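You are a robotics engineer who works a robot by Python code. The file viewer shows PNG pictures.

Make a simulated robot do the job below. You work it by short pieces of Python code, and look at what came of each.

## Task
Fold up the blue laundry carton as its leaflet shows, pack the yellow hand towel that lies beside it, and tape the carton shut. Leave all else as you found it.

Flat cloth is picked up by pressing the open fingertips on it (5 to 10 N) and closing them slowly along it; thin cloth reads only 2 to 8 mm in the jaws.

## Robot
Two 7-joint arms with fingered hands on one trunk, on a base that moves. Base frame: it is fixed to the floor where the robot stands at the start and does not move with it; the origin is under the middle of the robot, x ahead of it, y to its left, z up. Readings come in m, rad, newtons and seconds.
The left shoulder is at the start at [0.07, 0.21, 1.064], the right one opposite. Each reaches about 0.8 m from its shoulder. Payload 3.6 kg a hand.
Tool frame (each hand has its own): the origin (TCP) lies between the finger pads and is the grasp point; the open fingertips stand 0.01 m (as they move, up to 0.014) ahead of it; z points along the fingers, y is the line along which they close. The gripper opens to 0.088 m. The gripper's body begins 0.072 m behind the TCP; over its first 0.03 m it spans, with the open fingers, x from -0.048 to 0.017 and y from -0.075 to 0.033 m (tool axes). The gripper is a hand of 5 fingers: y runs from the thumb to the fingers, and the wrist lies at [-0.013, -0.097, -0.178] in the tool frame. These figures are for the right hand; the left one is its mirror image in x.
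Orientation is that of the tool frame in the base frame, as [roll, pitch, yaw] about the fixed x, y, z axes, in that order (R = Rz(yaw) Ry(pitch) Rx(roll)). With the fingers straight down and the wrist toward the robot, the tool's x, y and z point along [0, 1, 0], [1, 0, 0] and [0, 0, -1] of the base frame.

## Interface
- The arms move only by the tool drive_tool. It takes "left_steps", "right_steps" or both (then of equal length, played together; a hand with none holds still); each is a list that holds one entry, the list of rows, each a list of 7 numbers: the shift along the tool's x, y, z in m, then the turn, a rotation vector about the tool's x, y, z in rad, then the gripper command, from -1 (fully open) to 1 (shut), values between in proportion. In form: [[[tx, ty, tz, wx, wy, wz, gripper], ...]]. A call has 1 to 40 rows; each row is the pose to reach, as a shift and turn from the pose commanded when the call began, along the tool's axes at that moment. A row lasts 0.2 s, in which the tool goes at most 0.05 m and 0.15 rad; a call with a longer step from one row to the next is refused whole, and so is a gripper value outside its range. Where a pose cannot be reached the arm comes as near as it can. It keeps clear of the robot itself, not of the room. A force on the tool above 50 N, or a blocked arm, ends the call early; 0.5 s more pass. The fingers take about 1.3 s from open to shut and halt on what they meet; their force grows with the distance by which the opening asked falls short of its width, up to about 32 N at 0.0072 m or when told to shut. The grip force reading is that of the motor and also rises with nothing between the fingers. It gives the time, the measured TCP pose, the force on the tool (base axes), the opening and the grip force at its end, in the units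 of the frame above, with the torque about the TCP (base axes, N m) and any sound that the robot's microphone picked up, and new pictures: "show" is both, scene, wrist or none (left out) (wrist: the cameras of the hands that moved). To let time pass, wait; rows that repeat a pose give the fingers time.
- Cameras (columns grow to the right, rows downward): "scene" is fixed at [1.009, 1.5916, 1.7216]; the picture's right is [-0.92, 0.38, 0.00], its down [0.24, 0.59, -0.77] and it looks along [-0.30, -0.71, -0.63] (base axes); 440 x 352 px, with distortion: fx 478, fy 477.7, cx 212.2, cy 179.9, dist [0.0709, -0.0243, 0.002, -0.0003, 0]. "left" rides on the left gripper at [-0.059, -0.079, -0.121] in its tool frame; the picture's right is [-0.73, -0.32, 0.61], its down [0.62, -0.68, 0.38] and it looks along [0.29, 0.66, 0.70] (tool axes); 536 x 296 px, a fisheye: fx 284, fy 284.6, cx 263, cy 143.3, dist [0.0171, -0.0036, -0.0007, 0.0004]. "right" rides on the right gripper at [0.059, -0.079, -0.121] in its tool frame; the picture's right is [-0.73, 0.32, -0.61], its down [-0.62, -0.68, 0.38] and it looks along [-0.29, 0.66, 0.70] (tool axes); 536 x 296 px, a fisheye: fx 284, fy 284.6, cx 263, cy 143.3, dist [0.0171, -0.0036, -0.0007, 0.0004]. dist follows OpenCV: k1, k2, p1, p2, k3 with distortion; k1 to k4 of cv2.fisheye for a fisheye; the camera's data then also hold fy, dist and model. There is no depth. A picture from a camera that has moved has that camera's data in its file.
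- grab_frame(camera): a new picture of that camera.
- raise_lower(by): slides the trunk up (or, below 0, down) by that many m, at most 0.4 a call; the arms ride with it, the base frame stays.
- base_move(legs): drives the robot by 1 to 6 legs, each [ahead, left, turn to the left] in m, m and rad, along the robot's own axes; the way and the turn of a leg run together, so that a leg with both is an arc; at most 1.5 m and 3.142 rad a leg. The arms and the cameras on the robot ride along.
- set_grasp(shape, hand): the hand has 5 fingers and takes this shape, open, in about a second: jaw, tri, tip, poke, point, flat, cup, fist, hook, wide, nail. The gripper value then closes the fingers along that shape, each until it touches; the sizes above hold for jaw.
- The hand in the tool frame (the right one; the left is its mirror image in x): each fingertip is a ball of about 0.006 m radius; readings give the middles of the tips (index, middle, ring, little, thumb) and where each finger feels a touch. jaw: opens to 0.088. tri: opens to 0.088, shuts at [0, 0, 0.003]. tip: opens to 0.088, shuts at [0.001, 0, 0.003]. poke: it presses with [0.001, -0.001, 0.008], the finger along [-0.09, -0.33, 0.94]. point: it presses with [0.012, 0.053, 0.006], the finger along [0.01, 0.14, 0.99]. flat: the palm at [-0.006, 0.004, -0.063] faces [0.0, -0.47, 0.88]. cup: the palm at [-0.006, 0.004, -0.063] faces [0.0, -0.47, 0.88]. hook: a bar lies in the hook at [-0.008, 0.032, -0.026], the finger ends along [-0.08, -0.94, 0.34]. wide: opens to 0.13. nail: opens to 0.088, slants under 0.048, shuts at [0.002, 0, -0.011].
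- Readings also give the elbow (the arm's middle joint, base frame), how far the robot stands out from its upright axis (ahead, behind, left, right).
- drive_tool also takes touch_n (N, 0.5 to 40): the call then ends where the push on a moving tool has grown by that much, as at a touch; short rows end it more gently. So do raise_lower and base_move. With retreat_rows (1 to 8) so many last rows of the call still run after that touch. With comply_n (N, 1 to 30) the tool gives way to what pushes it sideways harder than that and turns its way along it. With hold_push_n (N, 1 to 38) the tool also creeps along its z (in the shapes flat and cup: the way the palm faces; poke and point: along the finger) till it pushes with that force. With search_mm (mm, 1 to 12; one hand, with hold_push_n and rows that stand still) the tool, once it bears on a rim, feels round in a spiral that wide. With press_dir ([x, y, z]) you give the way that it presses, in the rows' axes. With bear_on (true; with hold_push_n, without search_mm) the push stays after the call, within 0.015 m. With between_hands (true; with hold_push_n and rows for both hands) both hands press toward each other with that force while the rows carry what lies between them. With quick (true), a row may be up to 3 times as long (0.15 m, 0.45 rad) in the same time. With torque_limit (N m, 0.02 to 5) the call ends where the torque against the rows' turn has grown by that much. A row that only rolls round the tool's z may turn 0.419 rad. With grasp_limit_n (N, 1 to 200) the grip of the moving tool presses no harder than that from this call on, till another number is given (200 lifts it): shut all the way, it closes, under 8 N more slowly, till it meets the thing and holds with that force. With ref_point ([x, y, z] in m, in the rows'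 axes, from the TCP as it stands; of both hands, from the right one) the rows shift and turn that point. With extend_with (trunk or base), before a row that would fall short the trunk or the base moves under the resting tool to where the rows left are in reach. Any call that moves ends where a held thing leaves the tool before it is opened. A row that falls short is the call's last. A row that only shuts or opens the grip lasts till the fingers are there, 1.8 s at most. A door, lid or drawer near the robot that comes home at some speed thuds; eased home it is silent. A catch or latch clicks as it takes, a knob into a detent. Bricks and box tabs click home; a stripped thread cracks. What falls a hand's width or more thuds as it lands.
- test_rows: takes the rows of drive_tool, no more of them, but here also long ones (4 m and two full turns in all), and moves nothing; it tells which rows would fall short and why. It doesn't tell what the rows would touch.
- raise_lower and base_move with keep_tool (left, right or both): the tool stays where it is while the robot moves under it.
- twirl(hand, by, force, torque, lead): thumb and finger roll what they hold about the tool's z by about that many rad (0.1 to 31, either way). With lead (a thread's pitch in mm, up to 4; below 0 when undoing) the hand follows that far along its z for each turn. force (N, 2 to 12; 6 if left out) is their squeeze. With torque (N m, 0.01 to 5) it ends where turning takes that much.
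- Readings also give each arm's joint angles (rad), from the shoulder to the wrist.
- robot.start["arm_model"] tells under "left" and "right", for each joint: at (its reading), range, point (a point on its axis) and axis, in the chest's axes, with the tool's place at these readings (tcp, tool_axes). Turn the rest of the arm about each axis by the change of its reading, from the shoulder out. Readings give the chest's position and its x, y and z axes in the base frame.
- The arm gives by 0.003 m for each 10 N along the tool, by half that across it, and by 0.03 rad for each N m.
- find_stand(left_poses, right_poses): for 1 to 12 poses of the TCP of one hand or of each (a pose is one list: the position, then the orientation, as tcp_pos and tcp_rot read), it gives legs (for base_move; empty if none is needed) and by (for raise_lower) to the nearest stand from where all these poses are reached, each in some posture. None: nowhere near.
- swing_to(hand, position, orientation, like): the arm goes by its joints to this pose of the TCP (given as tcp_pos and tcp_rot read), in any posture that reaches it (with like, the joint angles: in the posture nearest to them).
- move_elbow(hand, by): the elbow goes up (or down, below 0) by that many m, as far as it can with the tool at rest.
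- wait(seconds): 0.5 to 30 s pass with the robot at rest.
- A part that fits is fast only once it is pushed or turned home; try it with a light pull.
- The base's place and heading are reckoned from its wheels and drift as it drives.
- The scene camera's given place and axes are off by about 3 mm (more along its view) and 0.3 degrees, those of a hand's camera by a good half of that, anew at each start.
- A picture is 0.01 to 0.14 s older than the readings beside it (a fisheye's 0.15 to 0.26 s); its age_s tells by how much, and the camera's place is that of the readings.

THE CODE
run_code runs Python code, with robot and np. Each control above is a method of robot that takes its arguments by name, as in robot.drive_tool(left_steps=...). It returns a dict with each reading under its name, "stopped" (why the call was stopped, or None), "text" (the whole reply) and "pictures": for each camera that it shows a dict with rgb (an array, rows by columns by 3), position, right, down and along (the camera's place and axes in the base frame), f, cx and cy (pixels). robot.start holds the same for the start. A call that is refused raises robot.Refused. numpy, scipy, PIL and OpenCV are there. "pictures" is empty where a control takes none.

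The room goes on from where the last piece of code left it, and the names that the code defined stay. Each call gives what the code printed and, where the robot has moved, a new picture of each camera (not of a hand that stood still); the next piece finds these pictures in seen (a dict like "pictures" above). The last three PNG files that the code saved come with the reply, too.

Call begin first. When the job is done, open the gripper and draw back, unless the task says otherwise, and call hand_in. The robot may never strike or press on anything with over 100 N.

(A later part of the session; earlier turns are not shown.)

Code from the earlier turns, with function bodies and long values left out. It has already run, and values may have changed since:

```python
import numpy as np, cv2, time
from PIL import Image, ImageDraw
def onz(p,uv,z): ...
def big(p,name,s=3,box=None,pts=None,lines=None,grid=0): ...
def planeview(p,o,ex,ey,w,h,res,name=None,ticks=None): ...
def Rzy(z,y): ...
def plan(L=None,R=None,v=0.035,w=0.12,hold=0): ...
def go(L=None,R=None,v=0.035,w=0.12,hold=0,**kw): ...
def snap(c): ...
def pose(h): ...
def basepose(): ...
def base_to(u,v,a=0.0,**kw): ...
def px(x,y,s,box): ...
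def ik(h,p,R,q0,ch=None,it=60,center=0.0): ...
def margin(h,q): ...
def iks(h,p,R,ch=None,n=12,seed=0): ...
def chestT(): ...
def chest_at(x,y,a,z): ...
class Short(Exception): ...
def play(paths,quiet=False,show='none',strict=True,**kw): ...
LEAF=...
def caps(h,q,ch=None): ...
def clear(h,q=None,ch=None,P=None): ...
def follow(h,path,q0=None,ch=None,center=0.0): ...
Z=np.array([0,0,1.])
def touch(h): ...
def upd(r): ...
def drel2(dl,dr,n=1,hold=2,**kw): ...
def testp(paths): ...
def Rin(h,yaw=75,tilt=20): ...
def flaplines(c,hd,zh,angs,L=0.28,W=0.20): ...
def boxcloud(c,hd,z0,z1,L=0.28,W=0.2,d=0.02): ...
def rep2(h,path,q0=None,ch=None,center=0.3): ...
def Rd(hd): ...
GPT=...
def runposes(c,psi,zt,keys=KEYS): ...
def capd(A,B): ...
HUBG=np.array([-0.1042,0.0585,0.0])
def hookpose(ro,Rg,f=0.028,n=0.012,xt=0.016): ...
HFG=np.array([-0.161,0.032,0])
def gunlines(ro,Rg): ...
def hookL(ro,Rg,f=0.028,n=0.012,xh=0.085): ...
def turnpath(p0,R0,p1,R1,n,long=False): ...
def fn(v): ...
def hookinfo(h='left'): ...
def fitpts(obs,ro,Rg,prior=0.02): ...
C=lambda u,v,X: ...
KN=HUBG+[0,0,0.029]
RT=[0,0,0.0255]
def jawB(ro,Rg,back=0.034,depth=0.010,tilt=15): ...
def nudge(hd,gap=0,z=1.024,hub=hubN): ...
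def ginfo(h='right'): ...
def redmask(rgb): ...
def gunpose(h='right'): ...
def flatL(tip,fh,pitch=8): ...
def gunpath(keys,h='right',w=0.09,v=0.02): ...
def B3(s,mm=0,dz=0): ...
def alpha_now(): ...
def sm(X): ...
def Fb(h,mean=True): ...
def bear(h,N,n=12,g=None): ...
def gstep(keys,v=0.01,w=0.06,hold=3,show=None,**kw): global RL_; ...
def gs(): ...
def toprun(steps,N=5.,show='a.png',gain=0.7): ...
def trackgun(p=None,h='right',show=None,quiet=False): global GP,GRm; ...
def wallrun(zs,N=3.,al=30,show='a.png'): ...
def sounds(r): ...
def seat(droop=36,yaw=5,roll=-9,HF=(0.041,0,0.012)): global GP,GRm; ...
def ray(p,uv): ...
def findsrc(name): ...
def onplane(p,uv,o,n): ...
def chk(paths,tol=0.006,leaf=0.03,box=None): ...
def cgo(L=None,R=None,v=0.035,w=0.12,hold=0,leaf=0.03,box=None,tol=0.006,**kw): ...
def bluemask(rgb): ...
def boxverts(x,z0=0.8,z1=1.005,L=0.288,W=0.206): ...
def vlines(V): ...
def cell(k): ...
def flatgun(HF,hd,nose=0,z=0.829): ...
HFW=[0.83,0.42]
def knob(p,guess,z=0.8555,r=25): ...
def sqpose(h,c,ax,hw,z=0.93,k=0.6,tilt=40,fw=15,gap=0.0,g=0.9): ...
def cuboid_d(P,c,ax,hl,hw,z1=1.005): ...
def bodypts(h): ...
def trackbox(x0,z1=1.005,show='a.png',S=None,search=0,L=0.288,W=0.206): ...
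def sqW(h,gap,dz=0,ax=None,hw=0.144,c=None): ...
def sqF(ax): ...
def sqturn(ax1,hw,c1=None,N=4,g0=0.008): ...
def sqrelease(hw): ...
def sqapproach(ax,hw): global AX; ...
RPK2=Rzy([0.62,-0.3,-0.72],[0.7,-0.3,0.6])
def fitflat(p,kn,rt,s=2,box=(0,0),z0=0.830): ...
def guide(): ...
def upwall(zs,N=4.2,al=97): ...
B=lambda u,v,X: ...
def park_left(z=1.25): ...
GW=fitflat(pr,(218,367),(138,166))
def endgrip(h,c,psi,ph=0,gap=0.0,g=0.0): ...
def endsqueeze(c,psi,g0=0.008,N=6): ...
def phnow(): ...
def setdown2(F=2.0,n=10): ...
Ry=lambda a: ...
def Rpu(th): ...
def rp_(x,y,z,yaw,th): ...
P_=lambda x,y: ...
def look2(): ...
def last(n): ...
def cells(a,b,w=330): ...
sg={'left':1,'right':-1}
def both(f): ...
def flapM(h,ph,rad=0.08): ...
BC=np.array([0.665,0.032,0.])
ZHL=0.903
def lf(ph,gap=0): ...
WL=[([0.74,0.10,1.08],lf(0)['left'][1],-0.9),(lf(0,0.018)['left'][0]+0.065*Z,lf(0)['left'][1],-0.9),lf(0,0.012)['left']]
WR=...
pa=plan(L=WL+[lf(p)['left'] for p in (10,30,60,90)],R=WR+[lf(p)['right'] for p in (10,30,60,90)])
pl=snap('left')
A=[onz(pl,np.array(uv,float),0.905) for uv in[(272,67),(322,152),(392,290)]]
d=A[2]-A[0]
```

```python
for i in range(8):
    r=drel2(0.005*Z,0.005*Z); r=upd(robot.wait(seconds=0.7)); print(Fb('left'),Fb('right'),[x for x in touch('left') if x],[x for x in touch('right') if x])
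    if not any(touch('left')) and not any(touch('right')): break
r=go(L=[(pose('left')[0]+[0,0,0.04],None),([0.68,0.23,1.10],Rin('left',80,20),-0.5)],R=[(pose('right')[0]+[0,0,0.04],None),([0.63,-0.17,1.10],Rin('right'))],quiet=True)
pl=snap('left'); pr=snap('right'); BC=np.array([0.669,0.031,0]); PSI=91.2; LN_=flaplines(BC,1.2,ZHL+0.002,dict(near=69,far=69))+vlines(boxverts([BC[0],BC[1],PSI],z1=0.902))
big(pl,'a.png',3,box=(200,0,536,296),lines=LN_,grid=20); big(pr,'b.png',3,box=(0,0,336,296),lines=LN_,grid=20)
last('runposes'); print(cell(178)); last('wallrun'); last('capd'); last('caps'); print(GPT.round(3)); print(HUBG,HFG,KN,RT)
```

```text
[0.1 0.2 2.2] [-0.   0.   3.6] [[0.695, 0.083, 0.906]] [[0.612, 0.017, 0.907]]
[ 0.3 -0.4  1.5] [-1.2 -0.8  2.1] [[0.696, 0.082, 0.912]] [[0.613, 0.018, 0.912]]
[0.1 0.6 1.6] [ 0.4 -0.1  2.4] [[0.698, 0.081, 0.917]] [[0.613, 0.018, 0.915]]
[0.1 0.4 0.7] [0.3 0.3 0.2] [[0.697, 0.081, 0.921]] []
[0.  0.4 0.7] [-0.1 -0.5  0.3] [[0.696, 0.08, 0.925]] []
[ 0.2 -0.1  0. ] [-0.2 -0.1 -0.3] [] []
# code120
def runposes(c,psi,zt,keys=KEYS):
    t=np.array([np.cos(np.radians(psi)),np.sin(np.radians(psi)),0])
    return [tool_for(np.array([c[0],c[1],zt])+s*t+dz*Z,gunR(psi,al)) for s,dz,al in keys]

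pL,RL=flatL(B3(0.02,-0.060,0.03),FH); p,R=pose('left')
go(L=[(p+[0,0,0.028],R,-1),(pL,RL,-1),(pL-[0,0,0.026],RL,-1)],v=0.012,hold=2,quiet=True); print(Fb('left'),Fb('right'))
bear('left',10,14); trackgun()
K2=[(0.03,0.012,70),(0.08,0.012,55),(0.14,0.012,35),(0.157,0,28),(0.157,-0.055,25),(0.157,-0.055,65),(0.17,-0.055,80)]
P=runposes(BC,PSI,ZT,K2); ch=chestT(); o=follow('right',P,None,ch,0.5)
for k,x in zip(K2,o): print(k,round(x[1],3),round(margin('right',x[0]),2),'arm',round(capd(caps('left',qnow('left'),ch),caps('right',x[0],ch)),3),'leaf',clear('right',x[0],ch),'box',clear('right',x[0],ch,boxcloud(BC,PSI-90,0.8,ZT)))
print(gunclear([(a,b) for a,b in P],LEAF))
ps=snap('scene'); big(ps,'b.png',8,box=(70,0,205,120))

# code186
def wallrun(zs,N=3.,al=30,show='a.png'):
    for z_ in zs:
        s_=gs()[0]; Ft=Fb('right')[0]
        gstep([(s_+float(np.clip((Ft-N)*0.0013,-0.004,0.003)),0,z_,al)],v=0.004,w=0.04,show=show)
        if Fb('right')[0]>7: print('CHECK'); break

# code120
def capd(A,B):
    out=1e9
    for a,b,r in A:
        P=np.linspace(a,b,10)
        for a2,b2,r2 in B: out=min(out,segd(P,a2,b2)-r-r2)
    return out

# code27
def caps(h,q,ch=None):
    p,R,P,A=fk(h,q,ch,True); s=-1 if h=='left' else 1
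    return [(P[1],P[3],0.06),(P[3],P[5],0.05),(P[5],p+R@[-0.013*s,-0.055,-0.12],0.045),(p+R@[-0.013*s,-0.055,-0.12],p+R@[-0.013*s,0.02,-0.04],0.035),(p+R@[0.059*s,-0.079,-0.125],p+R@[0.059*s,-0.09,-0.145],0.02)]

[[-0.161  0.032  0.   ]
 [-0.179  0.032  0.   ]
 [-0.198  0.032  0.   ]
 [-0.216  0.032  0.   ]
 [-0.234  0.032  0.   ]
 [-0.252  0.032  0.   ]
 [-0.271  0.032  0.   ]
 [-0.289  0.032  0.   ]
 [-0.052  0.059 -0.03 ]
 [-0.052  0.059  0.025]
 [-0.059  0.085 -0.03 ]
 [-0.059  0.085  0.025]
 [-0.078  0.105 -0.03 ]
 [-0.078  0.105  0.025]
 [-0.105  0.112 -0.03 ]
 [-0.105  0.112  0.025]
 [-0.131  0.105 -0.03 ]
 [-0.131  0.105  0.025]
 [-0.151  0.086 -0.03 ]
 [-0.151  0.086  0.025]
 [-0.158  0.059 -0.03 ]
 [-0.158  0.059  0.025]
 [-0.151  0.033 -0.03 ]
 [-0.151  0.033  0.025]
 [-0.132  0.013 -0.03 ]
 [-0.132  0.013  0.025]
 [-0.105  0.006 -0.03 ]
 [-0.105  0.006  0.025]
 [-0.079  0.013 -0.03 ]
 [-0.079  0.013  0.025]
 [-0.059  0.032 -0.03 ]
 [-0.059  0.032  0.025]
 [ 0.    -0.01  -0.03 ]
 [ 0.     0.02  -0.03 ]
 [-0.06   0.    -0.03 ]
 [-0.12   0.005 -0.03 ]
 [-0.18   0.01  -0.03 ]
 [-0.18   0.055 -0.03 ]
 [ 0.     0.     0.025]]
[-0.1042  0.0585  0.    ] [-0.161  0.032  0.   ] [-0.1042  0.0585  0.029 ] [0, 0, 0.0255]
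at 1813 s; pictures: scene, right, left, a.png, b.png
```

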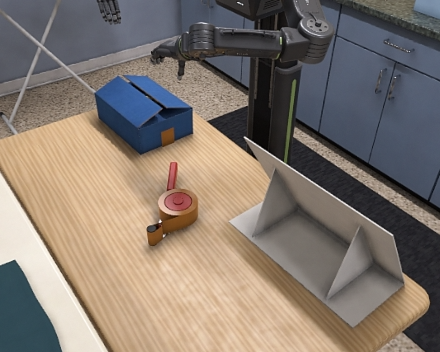

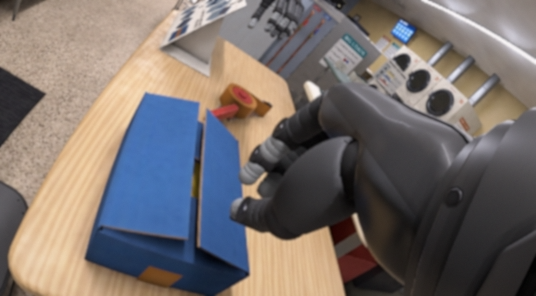

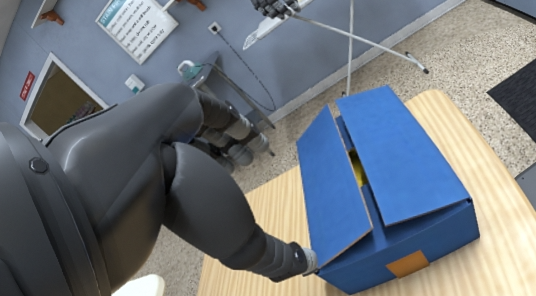

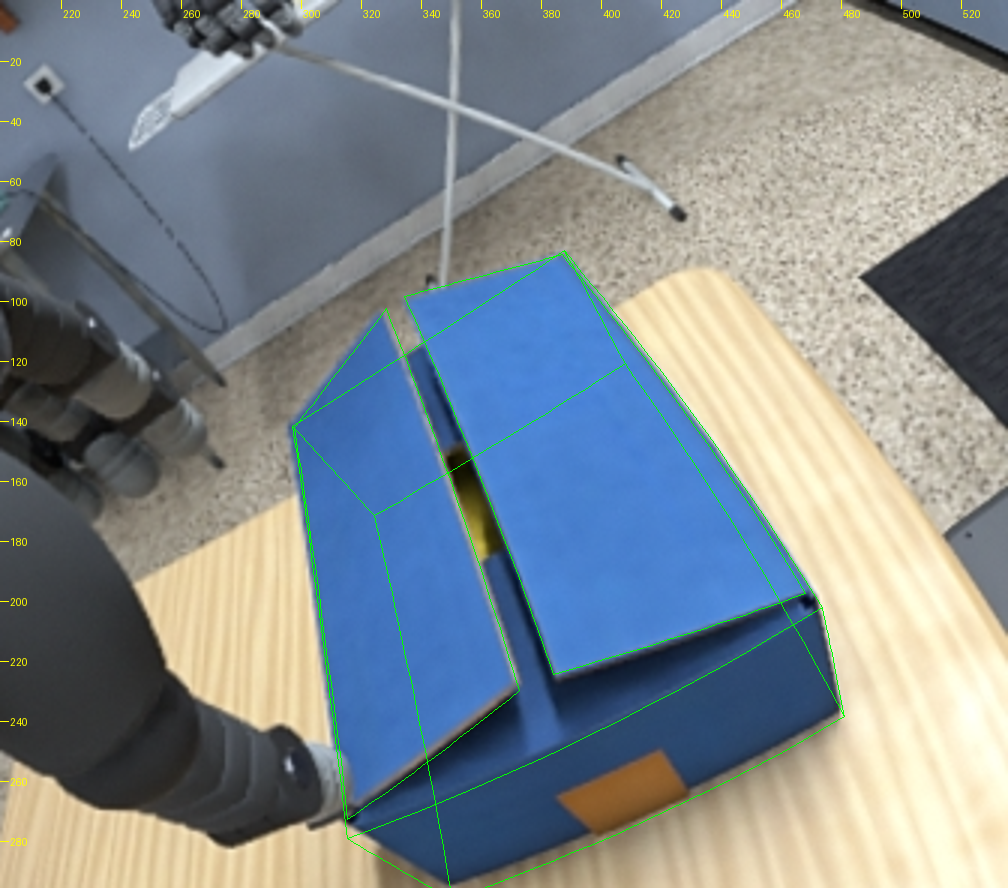

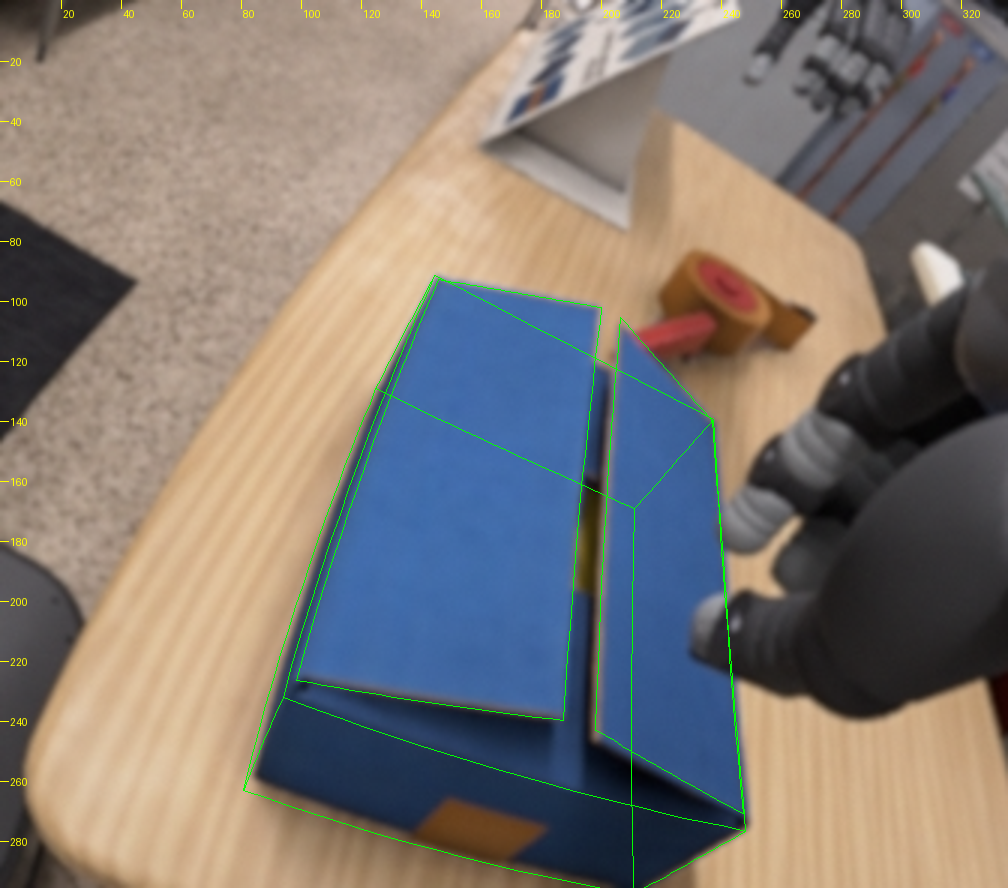

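```python
BC=np.array([0.669,0.031]); PSI=91.2; ZT=0.905; BX=np.array([*BC,PSI]); BOXP=boxcloud(BC,PSI-90,0.8,0.94)
seat(39,5,-7)
KE=[(-0.19,-0.055,98),(-0.157,-0.055,98),(-0.15,0.012,93),(-0.07,0.012,80),(0.03,0.012,68),(0.10,0.012,45),(0.14,0.012,28),(0.157,0,18),(0.157,-0.055,10),(0.157,-0.055,0)]
P=runposes(BC,PSI,ZT,KE)
import time; t0=time.time()
for hd in (0,-0.2):
 for xb,yb in [(0.12,0.10),(0.12,0.2),(0.16,0.2),(0.14,0.30),(0.20,0.30)]:
  for zc in (1.25,1.36):
    ch=chest_at(xb,yb,hd,zc)
    oo=[follow('right',P,q0,ch,0.5) for q0 in iks('right',*P[0],ch=ch,n=3)[:2]]
    if not oo: print(hd,xb,yb,zc,'none'); continue
    o=max(oo,key=lambda o:min(margin('right',x[0])-20*x[1] for x in o[:8]))
    pL,RL=flatL(B3(0.04,0.022,0.007),-39); q1,e,a=ik('left',pL,RL,np.array([0.3,-0.1,-0.9,1.8,-0.4,-1.2,0.6]),ch,60,0.5)
    pL,RL=flatL(B3(0.02,-0.06,0.007),-39); q2,e2,a2=ik('left',pL,RL,q1,ch,60,0.5)
    s='L %.2f/%.3f %.2f/%.3f arm %.3f'%(margin('left',q1),e,margin('left',q2),e2,min(capd(caps('left',q1,ch),caps('right',o[k][0],ch)) for k in range(4)))+str([float(round(capd(caps('left',q2,ch),caps('right',o[k][0],ch)),2)) for k in range(4,10)])
    print(hd,xb,yb,zc,[float(round(margin('right',x[0]),2) if x[1]<0.002 else -round(x[1],2)) for x in o],s,'leaf',min(clear('right',x[0],ch) for x in o),clear('left',q1,ch))
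print(time.time()-t0)
```

```text
0 0.12 0.1 1.25 [0.67, 0.66, 0.55, 0.45, 0.33, 0.07, -0.06, -0.13, -0.15, -0.18] L 0.71/0.000 0.48/0.000 arm 0.198[0.17, 0.12, 0.09, 0.06, -0.03, -0.07] leaf 0.236 0.288
0 0.12 0.1 1.36 [0.9, 0.83, 0.63, 0.36, 0.17, 0.05, -0.07, -0.12, -0.16, -0.18] L 0.80/0.000 0.80/0.000 arm 0.198[0.17, 0.12, 0.08, 0.06, 0.01, -0.0] leaf 0.243 0.317
0 0.12 0.2 1.25 [0.43, 0.5, 0.54, 0.47, 0.34, 0.2, -0.01, -0.05, -0.09, -0.1] L 0.64/0.000 0.51/0.000 arm 0.198[0.17, 0.12, 0.12, 0.09, -0.01, -0.08] leaf 0.178 0.251
0 0.12 0.2 1.36 [0.84, 0.93, 0.83, 0.53, 0.23, 0.1, -0.01, -0.05, -0.09, -0.12] L 0.55/0.000 0.57/0.000 arm 0.198[0.17, 0.12, 0.11, 0.07, 0.02, -0.0] leaf 0.182 0.302
0 0.16 0.2 1.25 [0.83, 0.74, 0.6, 0.32, 0.16, 0.09, -0.02, -0.05, -0.07, -0.08] L 0.58/0.000 0.47/0.000 arm 0.198[0.17, 0.12, 0.12, 0.11, 0.03, -0.02] leaf 0.166 0.234
0 0.16 0.2 1.36 [0.9, 0.92, 0.68, 0.38, 0.14, 0.03, -0.02, -0.05, -0.08, -0.11] L 0.59/0.000 0.60/0.000 arm 0.198[0.17, 0.12, 0.11, 0.08, 0.03, 0.01] leaf 0.174 0.291
0 0.14 0.3 1.25 [0.48, 0.59, 0.58, 0.54, 0.3, 0.1, 0.06, -0.01, -0.03, -0.05] L 0.41/0.000 0.38/0.000 arm 0.198[0.17, 0.12, 0.11, 0.1, 0.06, 0.01] leaf 0.107 0.209
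0 0.14 0.3 1.36 [0.22, 0.3, 0.41, 0.6, 0.4, 0.14, 0.03, -0.01, -0.03, -0.06] L 0.30/0.000 0.32/0.000 arm 0.198[0.17, 0.11, 0.09, 0.08, -0.01, -0.04] leaf 0.123 0.28
0 0.2 0.3 1.25 [0.55, 0.67, 0.71, 0.32, 0.12, -0.08, -0.17, -0.23, -0.29, -0.32] L 0.43/0.000 0.35/0.000 arm 0.198[0.17, 0.12, 0.11, 0.1, 0.09, 0.08] leaf 0.33 0.178
0 0.2 0.3 1.36 [0.52, 0.67, 0.86, 0.38, 0.15, -0.1, -0.19, -0.24, -0.3, -0.34] L 0.37/0.000 0.35/0.000 arm 0.198[0.17, 0.18, 0.17, 0.18, 0.16, 0.15] leaf 0.346 0.246
-0.2 0.12 0.1 1.25 [0.63, 0.68, 0.62, 0.5, 0.38, -0.03, -0.14, -0.19, -0.23, -0.24] L 0.56/0.000 0.36/0.000 arm 0.198[0.17, 0.11, 0.08, 0.03, -0.09, -0.09] leaf 0.289 0.274
-0.2 0.12 0.1 1.36 [1.04, 1.0, 0.8, 0.42, 0.27, -0.06, -0.12, -0.17, -0.2, -0.23] L 0.93/0.000 0.74/0.000 arm 0.198[0.17, 0.1, 0.08, 0.08, 0.03, 0.0] leaf 0.295 0.309
-0.2 0.12 0.2 1.25 [0.43, 0.5, 0.52, 0.54, 0.4, 0.15, -0.05, -0.11, -0.12, -0.15] L 0.59/0.000 0.48/0.000 arm 0.198[0.17, 0.12, 0.09, 0.05, -0.07, -0.08] leaf 0.218 0.236
-0.2 0.12 0.2 1.36 [0.76, 0.83, 0.86, 0.61, 0.31, 0.14, -0.05, -0.1, -0.13, -0.17] L 0.71/0.000 0.69/0.000 arm 0.198[0.17, 0.12, 0.08, 0.06, 0.01, 0.01] leaf 0.222 0.291
-0.2 0.16 0.2 1.25 [0.45, 0.52, 0.54, 0.48, 0.37, 0.15, -0.05, -0.08, -0.14, -0.16] L 0.54/0.000 0.44/0.000 arm 0.198[0.17, 0.12, 0.1, 0.08, -0.09, -0.09] leaf 0.212 0.219
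-0.2 0.16 0.2 1.36 [0.7, 0.81, 0.82, 0.53, 0.22, 0.09, -0.04, -0.08, -0.12, -0.16] L 0.73/0.000 0.70/0.000 arm 0.198[0.17, 0.12, 0.09, 0.06, 0.02, 0.01] leaf 0.21 0.279
-0.2 0.14 0.3 1.25 [0.23, 0.3, 0.36, 0.55, 0.42, 0.25, 0.03, -0.03, -0.04, -0.06] L 0.52/0.000 0.41/0.000 arm 0.198[0.17, 0.12, 0.12, 0.09, -0.08, -0.1] leaf 0.144 0.193
-0.2 0.14 0.3 1.36 [0.21, 0.3, 0.41, 0.66, 0.45, 0.18, 0.03, -0.03, -0.08, -0.1] L 0.49/0.000 0.47/0.000 arm 0.198[0.17, 0.11, 0.09, 0.01, -0.04, -0.07] leaf 0.155 0.26
-0.2 0.2 0.3 1.25 [0.26, 0.33, 0.39, 0.45, 0.28, 0.23, -0.0, -0.04, -0.06, -0.05] L 0.43/0.000 0.39/0.000 arm 0.198[0.17, 0.12, 0.12, 0.11, 0.07, -0.09] leaf 0.135 0.172
-0.2 0.2 0.3 1.36 [0.5, 0.63, 0.73, 0.51, 0.27, 0.03, -0.01, -0.04, -0.05, -0.08] L 0.52/0.000 0.47/0.000 arm 0.198[0.17, 0.11, 0.09, 0.08, 0.02, 0.0] leaf 0.153 0.229
19.906299591064453
at 1813 s; pictures: none, as the robot has not moved
```

```python
KE=[(-0.19,-0.055,98),(-0.157,-0.055,98),(-0.15,0.012,93),(-0.07,0.012,80),(0.03,0.012,68),(0.08,0.012,50),(0.12,0.012,35),(0.15,0.012,22),(0.157,0,15),(0.157,-0.055,15),(0.157,-0.055,8)]
P=runposes(BC,PSI,ZT,KE); t0=time.time(); RES=[]
qR0=None
for hd in (0,0.17,0.35):
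 for xb,yb in [(0.10,0.22),(0.10,0.29),(0.10,0.36),(0.15,0.22),(0.15,0.29),(0.15,0.36)]:
  for zc in (1.2,1.3):
    ch=chest_at(xb,yb,hd,zc)
    oo=[follow('right',P,q0,ch,0.5) for q0 in iks('right',*P[0],ch=ch,n=2)[:2]]
    if not oo: print(hd,xb,yb,zc,'none'); continue
    o=max(oo,key=lambda o:min(margin('right',x[0])-20*x[1] for x in o[:10]))
    pL,RL=flatL(B3(0.04,0.022,0.007),-39); q1,e,a=ik('left',pL,RL,np.array([0.3,-0.1,-0.9,1.8,-0.4,-1.2,0.6]),ch,60,0.5)
    pL,RL=flatL(B3(0.02,-0.06,0.007),-39); q2,e2,a2=ik('left',pL,RL,q1,ch,60,0.5)
    s='L %.2f/%.2f %.2f/%.2f'%(margin('left',q1),e,margin('left',q2),e2)+str([float(round(capd(caps('left',q2,ch),caps('right',o[k][0],ch)),2)) for k in range(6,11)])
    RES.append((hd,xb,yb,zc,o))
    print(hd,xb,yb,zc,[float(round(margin('right',x[0]),2) if x[1]<0.002 else -round(x[1],2)) for x in o],s,'lf',min(clear('right',x[0],ch) for x in o),clear('left',q1,ch))
print(time.time()-t0); print(np.array([x[0] for x in o]).round(2))
```

```text
0 0.1 0.22 1.2 [0.37, 0.43, 0.44, 0.47, 0.35, 0.26, 0.12, -0.02, -0.04, -0.04, -0.06] L 0.54/0.00 0.38/0.00[0.12, 0.11, 0.08, 0.03, 0.0] lf 0.159 0.221
0 0.1 0.22 1.3 [0.39, 0.46, 0.52, 0.57, 0.37, 0.23, 0.1, -0.02, -0.04, -0.07, -0.09] L 0.55/0.00 0.56/0.00[0.12, 0.1, 0.07, -0.0, -0.03] lf 0.17 0.282
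0 0.1 0.29 1.2 [0.22, 0.29, 0.33, 0.47, 0.37, 0.25, 0.17, 0.03, -0.01, -0.01, -0.03] L 0.44/0.00 0.37/0.00[0.11, 0.1, 0.08, 0.05, 0.03] lf 0.119 0.204
0 0.1 0.29 1.3 [0.23, 0.31, 0.39, 0.6, 0.41, 0.23, 0.13, 0.03, -0.01, -0.01, -0.03] L 0.37/0.00 0.38/0.00[0.11, 0.1, 0.08, 0.01, -0.02] lf 0.122 0.267
0 0.1 0.36 1.2 [0.03, 0.12, 0.18, 0.44, 0.39, 0.24, 0.18, 0.09, 0.03, 0.03, -0.0] L 0.23/0.00 0.21/0.00[0.11, 0.09, 0.07, 0.05, 0.03] lf 0.087 0.205
0 0.1 0.36 1.3 none
0 0.15 0.22 1.2 [0.39, 0.45, 0.48, 0.39, 0.31, 0.25, 0.13, -0.03, -0.05, -0.05, -0.06] L 0.45/0.00 0.31/0.00[0.12, 0.12, 0.1, 0.07, 0.05] lf 0.159 0.185
0 0.15 0.22 1.3 [0.41, 0.48, 0.56, 0.38, 0.3, 0.21, 0.08, -0.03, -0.05, -0.04, -0.09] L 0.59/0.00 0.58/0.00[0.12, 0.11, 0.1, 0.02, -0.05] lf 0.154 0.261
0 0.15 0.29 1.2 [0.24, 0.31, 0.35, 0.45, 0.32, 0.23, 0.17, 0.03, -0.02, -0.02, -0.04] L 0.44/0.00 0.29/0.00[0.12, 0.12, 0.1, 0.08, 0.08] lf 0.124 0.165
0 0.15 0.29 1.3 [0.26, 0.33, 0.41, 0.49, 0.32, 0.19, 0.12, 0.03, -0.02, -0.02, -0.03] L 0.41/0.00 0.40/0.00[0.11, 0.1, 0.09, 0.07, -0.06] lf 0.119 0.239
0 0.15 0.36 1.2 [0.07, 0.16, 0.21, 0.45, 0.34, 0.2, 0.18, 0.09, 0.03, 0.03, -0.01] L 0.27/0.00 0.20/0.00[0.11, 0.1, 0.08, 0.05, 0.05] lf 0.095 0.162
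0 0.15 0.36 1.3 [0.07, 0.17, 0.27, 0.65, 0.34, 0.18, 0.13, 0.03, 0.03, 0.03, -0.01] L 0.19/0.00 0.18/0.00[0.1, 0.08, 0.07, 0.06, 0.05] lf 0.092 0.234
0.17 0.1 0.22 1.2 [0.32, 0.39, 0.63, 0.47, 0.28, 0.21, 0.13, 0.03, -0.02, -0.02, -0.03] L 0.45/0.00 0.45/0.00[0.12, 0.11, 0.1, 0.06, 0.04] lf 0.125 0.242
0.17 0.1 0.22 1.3 [0.37, 0.43, 0.49, 0.46, 0.31, 0.19, 0.11, 0.03, -0.02, -0.02, -0.04] L 0.38/0.00 0.43/0.00[0.12, 0.12, 0.09, 0.03, 0.0] lf 0.132 0.294
0.17 0.1 0.29 1.2 [0.17, 0.23, 0.48, 0.56, 0.3, 0.18, 0.15, 0.05, 0.03, 0.03, -0.01] L 0.25/0.00 0.26/0.00[0.11, 0.1, 0.09, 0.07, 0.05] lf 0.091 0.232
0.17 0.1 0.29 1.3 [0.22, 0.29, 0.36, 0.58, 0.37, 0.17, 0.12, 0.03, 0.03, 0.03, -0.01] L 0.15/0.00 0.22/0.00[0.11, 0.1, 0.1, 0.06, 0.02] lf 0.092 0.293
0.17 0.1 0.36 1.2 [0.03, 0.11, 0.17, 0.37, 0.43, 0.16, -0.03, -0.1, -0.13, -0.16, -0.19] L 0.03/0.01 0.03/0.00[0.11, 0.1, 0.09, 0.06, 0.06] lf 0.236 0.241
0.17 0.1 0.36 1.3 [0.03, 0.31, 0.48, 0.75, 0.42, 0.12, 0.03, 0.03, 0.03, 0.03, 0.03] L 0.03/0.04 0.03/0.01[0.1, 0.09, 0.09, 0.07, 0.04] lf 0.082 0.277
0.17 0.15 0.22 1.2 [0.51, 0.56, 0.61, 0.29, 0.22, 0.2, 0.14, 0.03, -0.02, -0.02, -0.04] L 0.49/0.00 0.35/0.00[0.12, 0.12, 0.11, 0.09, 0.08] lf 0.129 0.21
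0.17 0.15 0.22 1.3 [0.03, 0.12, 0.64, 0.28, 0.21, 0.16, 0.1, -0.01, -0.03, -0.03, -0.04] L 0.44/0.00 0.47/0.00[0.12, 0.12, 0.11, 0.08, 0.05] lf 0.127 0.277
0.17 0.15 0.29 1.2 [0.39, 0.46, 0.45, 0.41, 0.2, 0.15, 0.15, 0.06, 0.03, 0.03, -0.02] L 0.31/0.00 0.28/0.00[0.12, 0.11, 0.1, 0.07, 0.08] lf 0.099 0.191
0.17 0.15 0.29 1.3 [0.03, 0.03, 0.53, 0.4, 0.19, 0.12, 0.11, 0.03, 0.03, 0.03, -0.02] L 0.25/0.00 0.27/0.00[0.11, 0.1, 0.1, 0.09, 0.07] lf 0.098 0.262
0.17 0.15 0.36 1.2 [0.14, 0.29, 0.28, 0.56, 0.24, 0.1, 0.13, 0.09, 0.03, 0.03, -0.0] L 0.07/0.00 0.06/0.00[0.11, 0.1, 0.08, 0.06, 0.06] lf 0.083 0.198
0.17 0.15 0.36 1.3 [0.24, 0.41, 0.57, 0.54, 0.22, 0.11, -0.06, -0.13, -0.16, -0.19, -0.22] L 0.03/0.01 0.03/0.00[0.13, 0.13, 0.13, 0.11, 0.12] lf 0.257 0.261
0.35 0.1 0.22 1.2 [0.46, 0.56, 0.52, 0.38, 0.19, 0.13, 0.12, 0.03, 0.03, 0.03, -0.01] L 0.25/0.00 0.31/0.00[0.12, 0.12, 0.11, 0.09, 0.06] lf 0.086 0.272
0.35 0.1 0.22 1.3 [0.21, 0.2, 0.6, 0.37, 0.26, 0.11, 0.1, 0.03, 0.03, 0.03, -0.01] L 0.15/0.00 0.27/0.00[0.12, 0.12, 0.12, 0.07, 0.03] lf 0.1 0.314
0.35 0.1 0.29 1.2 [0.26, 0.35, 0.35, 0.52, 0.25, 0.08, 0.1, 0.06, 0.03, 0.03, -0.0] L 0.03/0.00 0.09/0.00[0.12, 0.11, 0.11, 0.09, 0.09] lf 0.084 0.27
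0.35 0.1 0.29 1.3 [0.17, 0.21, 0.5, 0.51, 0.26, 0.08, 0.08, 0.03, 0.03, 0.03, 0.03] L 0.03/0.02 0.04/0.00[0.11, 0.12, 0.12, 0.1, 0.08] lf 0.082 0.302
0.35 0.1 0.36 1.2 [0.04, 0.15, 0.18, 0.51, 0.32, 0.04, 0.05, 0.06, 0.03, 0.03, -0.0] L 0.03/0.09 0.03/0.07[0.12, 0.1, 0.08, 0.06, 0.07] lf 0.082 0.229
0.35 0.1 0.36 1.3 none
0.35 0.15 0.22 1.2 [0.41, 0.41, 0.47, 0.21, 0.09, 0.12, 0.13, 0.03, 0.03, 0.03, -0.01] L 0.33/0.00 0.35/0.00[0.12, 0.12, 0.11, 0.09, 0.1] lf 0.098 0.233
0.35 0.15 0.22 1.3 [0.35, 0.35, 0.42, 0.2, 0.07, 0.09, 0.1, 0.03, 0.03, -0.0, -0.02] L 0.27/0.00 0.34/0.00[0.12, 0.12, 0.12, 0.11, 0.09] lf 0.101 0.293
0.35 0.15 0.29 1.2 [0.23, 0.31, 0.32, 0.35, 0.08, 0.04, 0.11, 0.07, 0.03, 0.03, -0.0] L 0.11/0.00 0.14/0.00[0.12, 0.12, 0.11, 0.09, 0.09] lf 0.087 0.227
0.35 0.15 0.29 1.3 [0.26, 0.35, 0.41, 0.34, 0.07, 0.03, 0.08, 0.03, 0.03, 0.03, -0.01] L 0.04/0.00 0.13/0.00[0.11, 0.12, 0.11, 0.11, 0.11] lf 0.081 0.292
0.35 0.15 0.36 1.2 [0.03, 0.13, 0.17, 0.47, 0.15, 0.03, 0.05, 0.08, 0.04, 0.03, -0.01] L 0.03/0.06 0.03/0.05[0.12, 0.11, 0.1, 0.08, 0.09] lf 0.082 0.221
0.35 0.15 0.36 1.3 [0.03, 0.14, 0.26, 0.45, 0.13, 0.03, 0.03, 0.03, -0.0, -0.01, -0.01] L 0.03/0.06 0.03/0.05[0.11, 0.09, 0.09, 0.08, 0.1] lf 0.077 0.255
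39.81282687187195
[[ 2.57  1.98 -2.31  0.75  2.25 -1.38 -2.65]
 [ 2.45  2.08 -2.2   1.03  2.21 -1.27 -2.52]
 [ 2.12  2.08 -1.91  1.34  2.2  -1.16 -2.33]
 [ 1.64  2.12 -1.74  1.98  1.89 -0.65 -1.89]
 [ 1.07  1.86 -1.32  2.38  0.87 -0.68 -0.72]
 [ 1.52  1.28 -1.79  2.42  0.59 -1.38 -0.46]
 [ 1.96  0.53 -2.45  2.2   0.82 -1.38  0.01]
 [ 1.86  0.11 -2.51  1.91  1.07 -1.38 -0.01]
 [ 1.75 -0.01 -2.54  1.71  1.14 -1.38 -0.11]
 [ 1.57 -0.01 -2.54  1.56  1.04 -1.38 -0.12]
 [ 1.46 -0.05 -2.54  1.37  1.07 -1.38 -0.27]]
at 1813 s; pictures: none, as the robot has not moved
```

```python
cells(234,239,500); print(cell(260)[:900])
for n in ['jawB','flatgun','fitflat','gunlines','gunclear','ginfo','topview','tool_for']: last(n)
print(GW,HFW,RPK2.round(2),LEAF.min(0),LEAF.max(0))
```

```text
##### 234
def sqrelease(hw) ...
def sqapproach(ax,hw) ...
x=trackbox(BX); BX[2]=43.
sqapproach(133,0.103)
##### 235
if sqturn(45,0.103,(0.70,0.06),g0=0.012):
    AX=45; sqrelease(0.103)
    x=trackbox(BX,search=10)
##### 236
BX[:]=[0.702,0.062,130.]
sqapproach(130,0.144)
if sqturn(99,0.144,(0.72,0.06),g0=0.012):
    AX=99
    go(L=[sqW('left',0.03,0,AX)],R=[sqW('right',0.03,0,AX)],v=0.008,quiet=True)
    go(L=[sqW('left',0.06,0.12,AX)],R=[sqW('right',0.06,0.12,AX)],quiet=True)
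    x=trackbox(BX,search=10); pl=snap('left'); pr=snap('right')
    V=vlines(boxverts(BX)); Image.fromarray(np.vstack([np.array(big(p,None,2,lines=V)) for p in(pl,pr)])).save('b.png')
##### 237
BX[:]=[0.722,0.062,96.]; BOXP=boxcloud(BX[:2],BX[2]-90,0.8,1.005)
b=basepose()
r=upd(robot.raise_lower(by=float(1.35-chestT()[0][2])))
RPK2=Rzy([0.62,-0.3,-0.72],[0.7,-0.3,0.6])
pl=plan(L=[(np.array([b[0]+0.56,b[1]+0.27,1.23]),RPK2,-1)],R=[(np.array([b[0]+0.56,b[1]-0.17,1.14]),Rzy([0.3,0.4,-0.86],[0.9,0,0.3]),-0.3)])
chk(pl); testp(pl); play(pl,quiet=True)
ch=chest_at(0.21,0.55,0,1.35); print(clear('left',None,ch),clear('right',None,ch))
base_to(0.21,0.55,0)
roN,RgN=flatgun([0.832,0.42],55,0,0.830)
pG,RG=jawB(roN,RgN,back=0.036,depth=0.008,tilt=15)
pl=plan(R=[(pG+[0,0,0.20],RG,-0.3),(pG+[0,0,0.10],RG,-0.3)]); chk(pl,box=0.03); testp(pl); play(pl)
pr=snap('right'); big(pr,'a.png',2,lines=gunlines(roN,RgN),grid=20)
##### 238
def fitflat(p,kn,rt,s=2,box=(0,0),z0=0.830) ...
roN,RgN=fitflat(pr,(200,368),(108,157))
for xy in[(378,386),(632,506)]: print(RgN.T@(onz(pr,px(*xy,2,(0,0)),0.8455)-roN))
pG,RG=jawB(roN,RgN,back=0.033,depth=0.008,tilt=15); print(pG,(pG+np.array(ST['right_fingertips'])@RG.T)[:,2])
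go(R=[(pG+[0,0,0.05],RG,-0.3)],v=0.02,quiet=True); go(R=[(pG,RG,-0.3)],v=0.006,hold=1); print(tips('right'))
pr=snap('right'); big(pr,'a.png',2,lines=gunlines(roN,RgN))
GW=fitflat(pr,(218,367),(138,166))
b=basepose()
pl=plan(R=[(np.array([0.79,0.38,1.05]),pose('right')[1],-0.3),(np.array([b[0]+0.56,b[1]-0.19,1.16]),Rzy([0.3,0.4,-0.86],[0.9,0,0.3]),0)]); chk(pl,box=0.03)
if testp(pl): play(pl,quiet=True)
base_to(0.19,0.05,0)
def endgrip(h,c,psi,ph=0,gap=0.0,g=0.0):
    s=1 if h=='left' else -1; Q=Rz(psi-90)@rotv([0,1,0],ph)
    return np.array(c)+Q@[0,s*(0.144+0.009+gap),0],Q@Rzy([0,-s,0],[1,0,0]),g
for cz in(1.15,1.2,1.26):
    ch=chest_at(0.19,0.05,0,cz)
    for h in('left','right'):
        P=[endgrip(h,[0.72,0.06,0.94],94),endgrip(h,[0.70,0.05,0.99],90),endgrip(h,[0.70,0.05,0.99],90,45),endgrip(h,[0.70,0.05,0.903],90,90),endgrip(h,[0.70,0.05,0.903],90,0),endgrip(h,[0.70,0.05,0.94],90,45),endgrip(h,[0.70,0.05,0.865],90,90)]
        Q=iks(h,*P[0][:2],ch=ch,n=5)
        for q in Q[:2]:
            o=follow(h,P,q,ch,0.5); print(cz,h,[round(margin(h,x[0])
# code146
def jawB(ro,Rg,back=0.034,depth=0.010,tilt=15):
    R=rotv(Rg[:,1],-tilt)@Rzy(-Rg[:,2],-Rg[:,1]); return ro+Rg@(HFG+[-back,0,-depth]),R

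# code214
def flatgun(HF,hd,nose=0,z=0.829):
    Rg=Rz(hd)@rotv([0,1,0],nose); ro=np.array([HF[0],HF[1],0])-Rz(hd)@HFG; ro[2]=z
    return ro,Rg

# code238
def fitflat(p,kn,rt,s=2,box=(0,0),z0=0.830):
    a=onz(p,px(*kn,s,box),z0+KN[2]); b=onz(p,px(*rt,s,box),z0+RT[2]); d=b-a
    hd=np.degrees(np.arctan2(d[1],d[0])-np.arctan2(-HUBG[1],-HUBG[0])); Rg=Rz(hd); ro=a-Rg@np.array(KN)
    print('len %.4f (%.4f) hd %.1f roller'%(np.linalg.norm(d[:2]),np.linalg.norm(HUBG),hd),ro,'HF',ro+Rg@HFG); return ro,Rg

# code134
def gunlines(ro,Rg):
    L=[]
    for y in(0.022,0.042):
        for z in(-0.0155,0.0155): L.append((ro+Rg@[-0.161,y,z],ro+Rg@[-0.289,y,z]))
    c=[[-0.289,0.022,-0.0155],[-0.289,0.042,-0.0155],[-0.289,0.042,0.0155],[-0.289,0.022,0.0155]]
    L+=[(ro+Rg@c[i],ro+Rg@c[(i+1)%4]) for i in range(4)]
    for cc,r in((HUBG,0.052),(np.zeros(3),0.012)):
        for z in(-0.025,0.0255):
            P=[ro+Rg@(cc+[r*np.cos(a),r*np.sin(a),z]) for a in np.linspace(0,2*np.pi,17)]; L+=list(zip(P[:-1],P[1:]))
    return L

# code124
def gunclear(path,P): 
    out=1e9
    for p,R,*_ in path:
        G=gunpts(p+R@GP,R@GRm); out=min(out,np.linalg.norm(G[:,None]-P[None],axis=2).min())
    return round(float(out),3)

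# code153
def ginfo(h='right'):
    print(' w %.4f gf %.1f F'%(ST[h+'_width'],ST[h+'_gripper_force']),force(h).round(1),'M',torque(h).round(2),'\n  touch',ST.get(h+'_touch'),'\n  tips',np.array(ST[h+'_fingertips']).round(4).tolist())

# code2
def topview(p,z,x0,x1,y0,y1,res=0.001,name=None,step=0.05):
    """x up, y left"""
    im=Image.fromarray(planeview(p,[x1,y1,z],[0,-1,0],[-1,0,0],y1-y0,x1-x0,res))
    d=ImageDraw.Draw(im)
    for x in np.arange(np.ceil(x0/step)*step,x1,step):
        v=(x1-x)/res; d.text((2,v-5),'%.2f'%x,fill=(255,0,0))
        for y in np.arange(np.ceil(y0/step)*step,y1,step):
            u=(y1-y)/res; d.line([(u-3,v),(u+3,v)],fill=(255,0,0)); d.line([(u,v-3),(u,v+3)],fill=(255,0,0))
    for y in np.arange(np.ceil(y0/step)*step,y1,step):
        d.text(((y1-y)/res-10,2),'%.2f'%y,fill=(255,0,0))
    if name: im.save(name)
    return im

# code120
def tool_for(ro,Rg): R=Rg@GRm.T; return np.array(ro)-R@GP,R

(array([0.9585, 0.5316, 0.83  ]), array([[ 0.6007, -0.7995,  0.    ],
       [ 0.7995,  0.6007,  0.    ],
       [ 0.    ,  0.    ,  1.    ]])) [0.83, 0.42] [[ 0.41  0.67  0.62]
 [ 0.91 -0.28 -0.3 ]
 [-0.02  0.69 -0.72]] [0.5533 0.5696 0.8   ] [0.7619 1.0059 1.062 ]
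at 1813 s; pictures: none, as the robot has not moved
```

```python
print('leaf corners',[onz(pr,px(x,y,3,(0,0)),0.802).round(3) for x,y in[(627,226),(483,148)]])
print('hub',onz(pr,px(731,286,3,(0,0)),0.859).round(3),'old',(GW[0]+GW[1]@KN).round(3))
print(LEAF[LEAF[:,2]<0.802][[0,-1]], len(LEAF))
Lb=LEAF[LEAF[:,2]<0.802]; print(Lb[np.argsort(Lb[:,1])[:3]],Lb[np.argsort(Lb[:,0])[:3]])
big(pr,'a.png',5,box=(130,0,300,130),pts=LEAF[::max(1,len(LEAF)//400)],lines=gunlines(GW[0]+[-0.03,0,0],GW[1]))
```

```text
leaf corners [array([0.732, 0.593, 0.802]), array([0.55 , 0.58 , 0.802])]
hub [0.828 0.472 0.859] old [0.849 0.483 0.859]
[[0.5533 0.9983 0.8   ]
 [0.7565 0.6629 0.8   ]] 570
[[0.5803 0.5696 0.8   ]
 [0.5803 0.5696 0.8   ]
 [0.6005 0.5704 0.8   ]] [[0.5533 0.9983 0.8   ]
 [0.5533 0.9983 0.8   ]
 [0.5546 0.9779 0.8   ]]
at 1813 s; pictures: a.png
```

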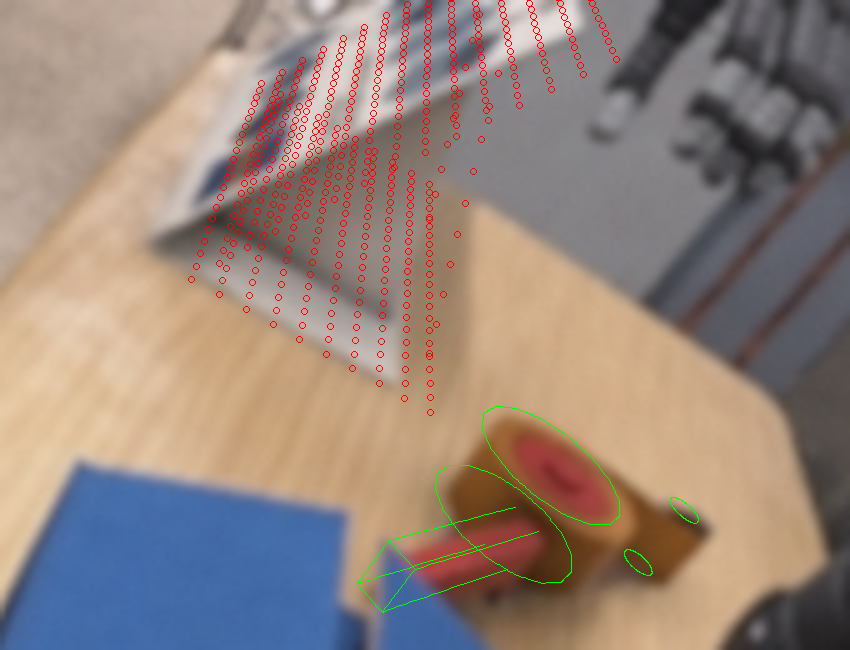

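```python
LEAF0=LEAF.copy(); LEAF=LEAF0+[-0.03,0.0,0]
r=upd(robot.raise_lower(by=float(1.35-chestT()[0][2])))
b=basepose()
pl=plan(L=[(np.array([b[0]+0.56,b[1]+0.27,1.24]),RPK2,-1)],R=[(np.array([b[0]+0.56,b[1]-0.17,1.14]),Rzy([0.3,0.4,-0.86],[0.9,0,0.3]),-0.3)])
chk(pl)
if not testp(pl): raise Short('x')
play(pl,quiet=True)
for yb in (0.15,0.3,0.42,0.55):
    ch=chest_at(0.18,yb,0,1.35); print(yb,clear('left',None,ch),clear('right',None,ch))
```

```text
left err 0.000 0.000 marg 0.34 leaf 0.251 box 0.260 qend [ 0.13  1.1  -0.    2.17  0.97 -0.53  0.28]
right err 0.000 0.000 marg 0.35 leaf 0.718 box 0.209 qend [ 0.65  1.05 -0.78  2.16  0.56 -0.85  1.18]
11 rows: every row is in reach
0.15 0.226 0.605
0.3 0.204 0.459
0.42 0.204 0.346
0.55 0.205 0.229
at 1818 s; pictures: scene, right, left
```

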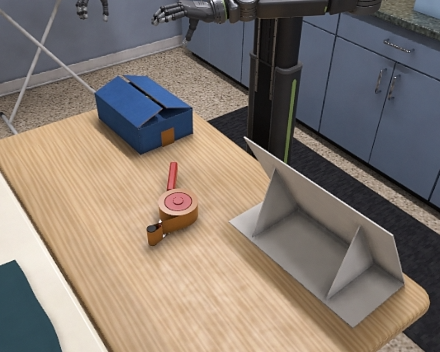

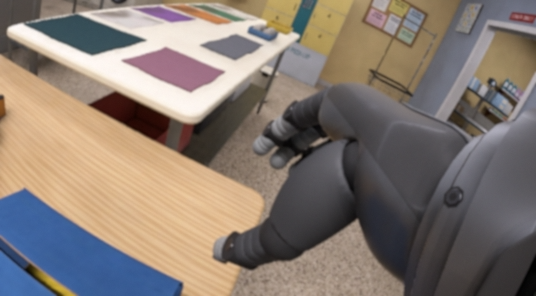

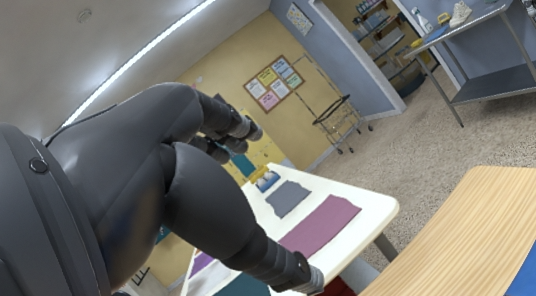

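```python
base_to(0.18,0.55,0)
roN,RgN=GW[0]+[-0.028,-0.005,0],GW[1]
pG,RG=jawB(roN,RgN,back=0.036,depth=0.008,tilt=15)
pl=plan(R=[(pG+[0,0,0.20],RG,-0.3),(pG+[0,0,0.10],RG,-0.3)]); chk(pl,box=0.03)
if testp(pl): play(pl)
pr=snap('right'); big(pr,'a.png',2,lines=gunlines(roN,RgN),grid=20)
```

```text
t=1823.2
  L p=[0.7409 0.8145 1.2404] y=[ 0.67 -0.29  0.68] z=[ 0.61 -0.29 -0.73] F=[-0.3  0.1 -0.1] w=0.0812 gf=0.2 q=[ 0.8  1.5 -0.9  2.2  0.4 -0.3  1.1]
  R p=[0.7435 0.3731 1.1407] y=[ 0.95 -0.01  0.33] z=[ 0.3   0.41 -0.86] F=[-0.2 -0.4  0.9] w=0.0598 gf=0.0 q=[ 0.6  1.  -0.7  2.2  0.6 -0.9  1.1]
base [0.1798 0.5467 0.004 ]
right err 0.000 0.000 marg 0.14 leaf 0.104 box 0.152 qend [ 0.87  0.59 -1.35  1.51  0.29 -1.19  1.87]
10 rows: every row is in reach
t=1826.9
  R p=[0.7836 0.3919 0.9219] y=[ 0.8 -0.6  0. ] z=[ 0.15  0.2  -0.97] F=[-0.4 -0.2  0.1] w=0.0598 gf=0.0 q=[ 0.7  0.5 -1.1  1.5  0.2 -1.2  1.7]
at 1827 s; pictures: scene, right, left, a.png
```

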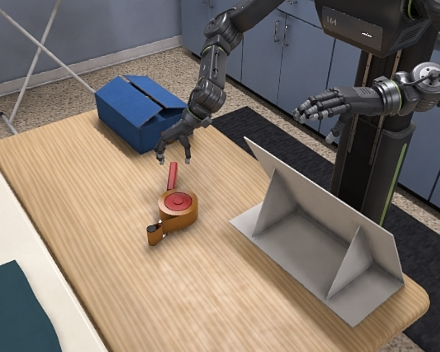

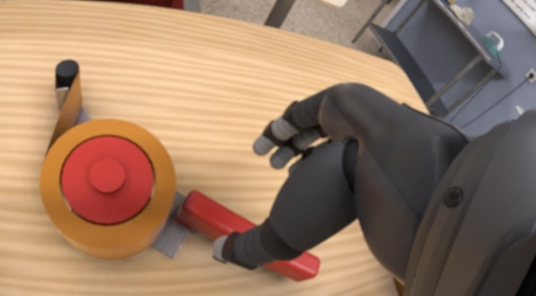

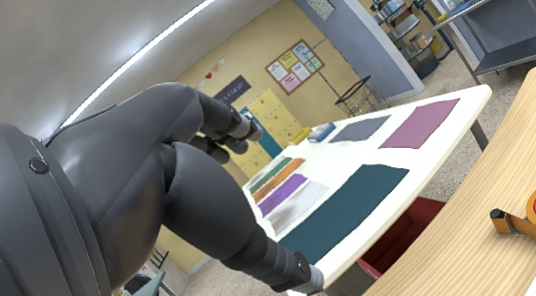

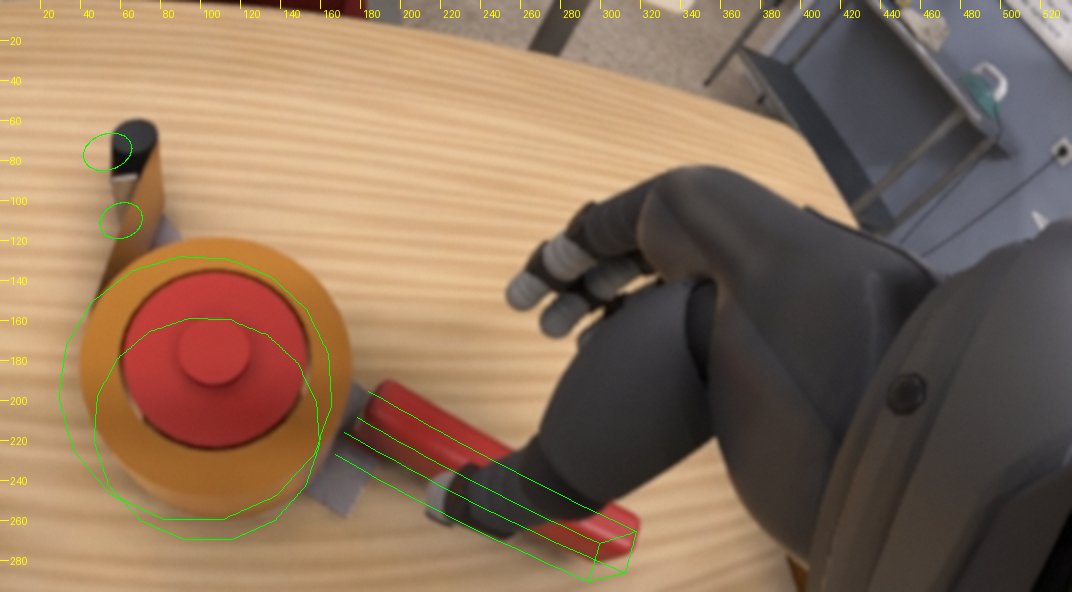

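```python
roN,RgN=fitflat(pr,(214,350),(134,136))
for xy in[(388,382),(638,518)]: print(RgN.T@(onz(pr,px(*xy,2,(0,0)),0.8455)-roN))
o=roN+RgN@[-0.06,0.06,0.0255]
im=Image.fromarray(planeview(pr,o,RgN[:,0],-RgN[:,1],0.10,0.10,0.000125)); d=ImageDraw.Draw(im)
for a in np.arange(-0.06,0.04,0.01):
    for b_ in np.arange(-0.04,0.061,0.01):
        u=(a+0.06)/0.000125; v=(0.06-b_)/0.000125; d.line([(u-3,v),(u+3,v)],fill=(0,255,0)); d.line([(u,v-3),(u,v+3)],fill=(0,255,0))
d.ellipse([480-96,480-96,480+96,480+96],outline=(0,255,255)); im.save('b.png')
big(pr,'a.png',2,lines=gunlines(roN,RgN))
```

```text
len 0.1196 (0.1195) hd 51.3 roller [0.9405 0.5152 0.83  ] HF [0.8149 0.4095 0.83  ]
[-0.1634  0.0241  0.0155]
[-0.2858  0.022   0.0155]
at 1827 s; pictures: b.png, a.png
```

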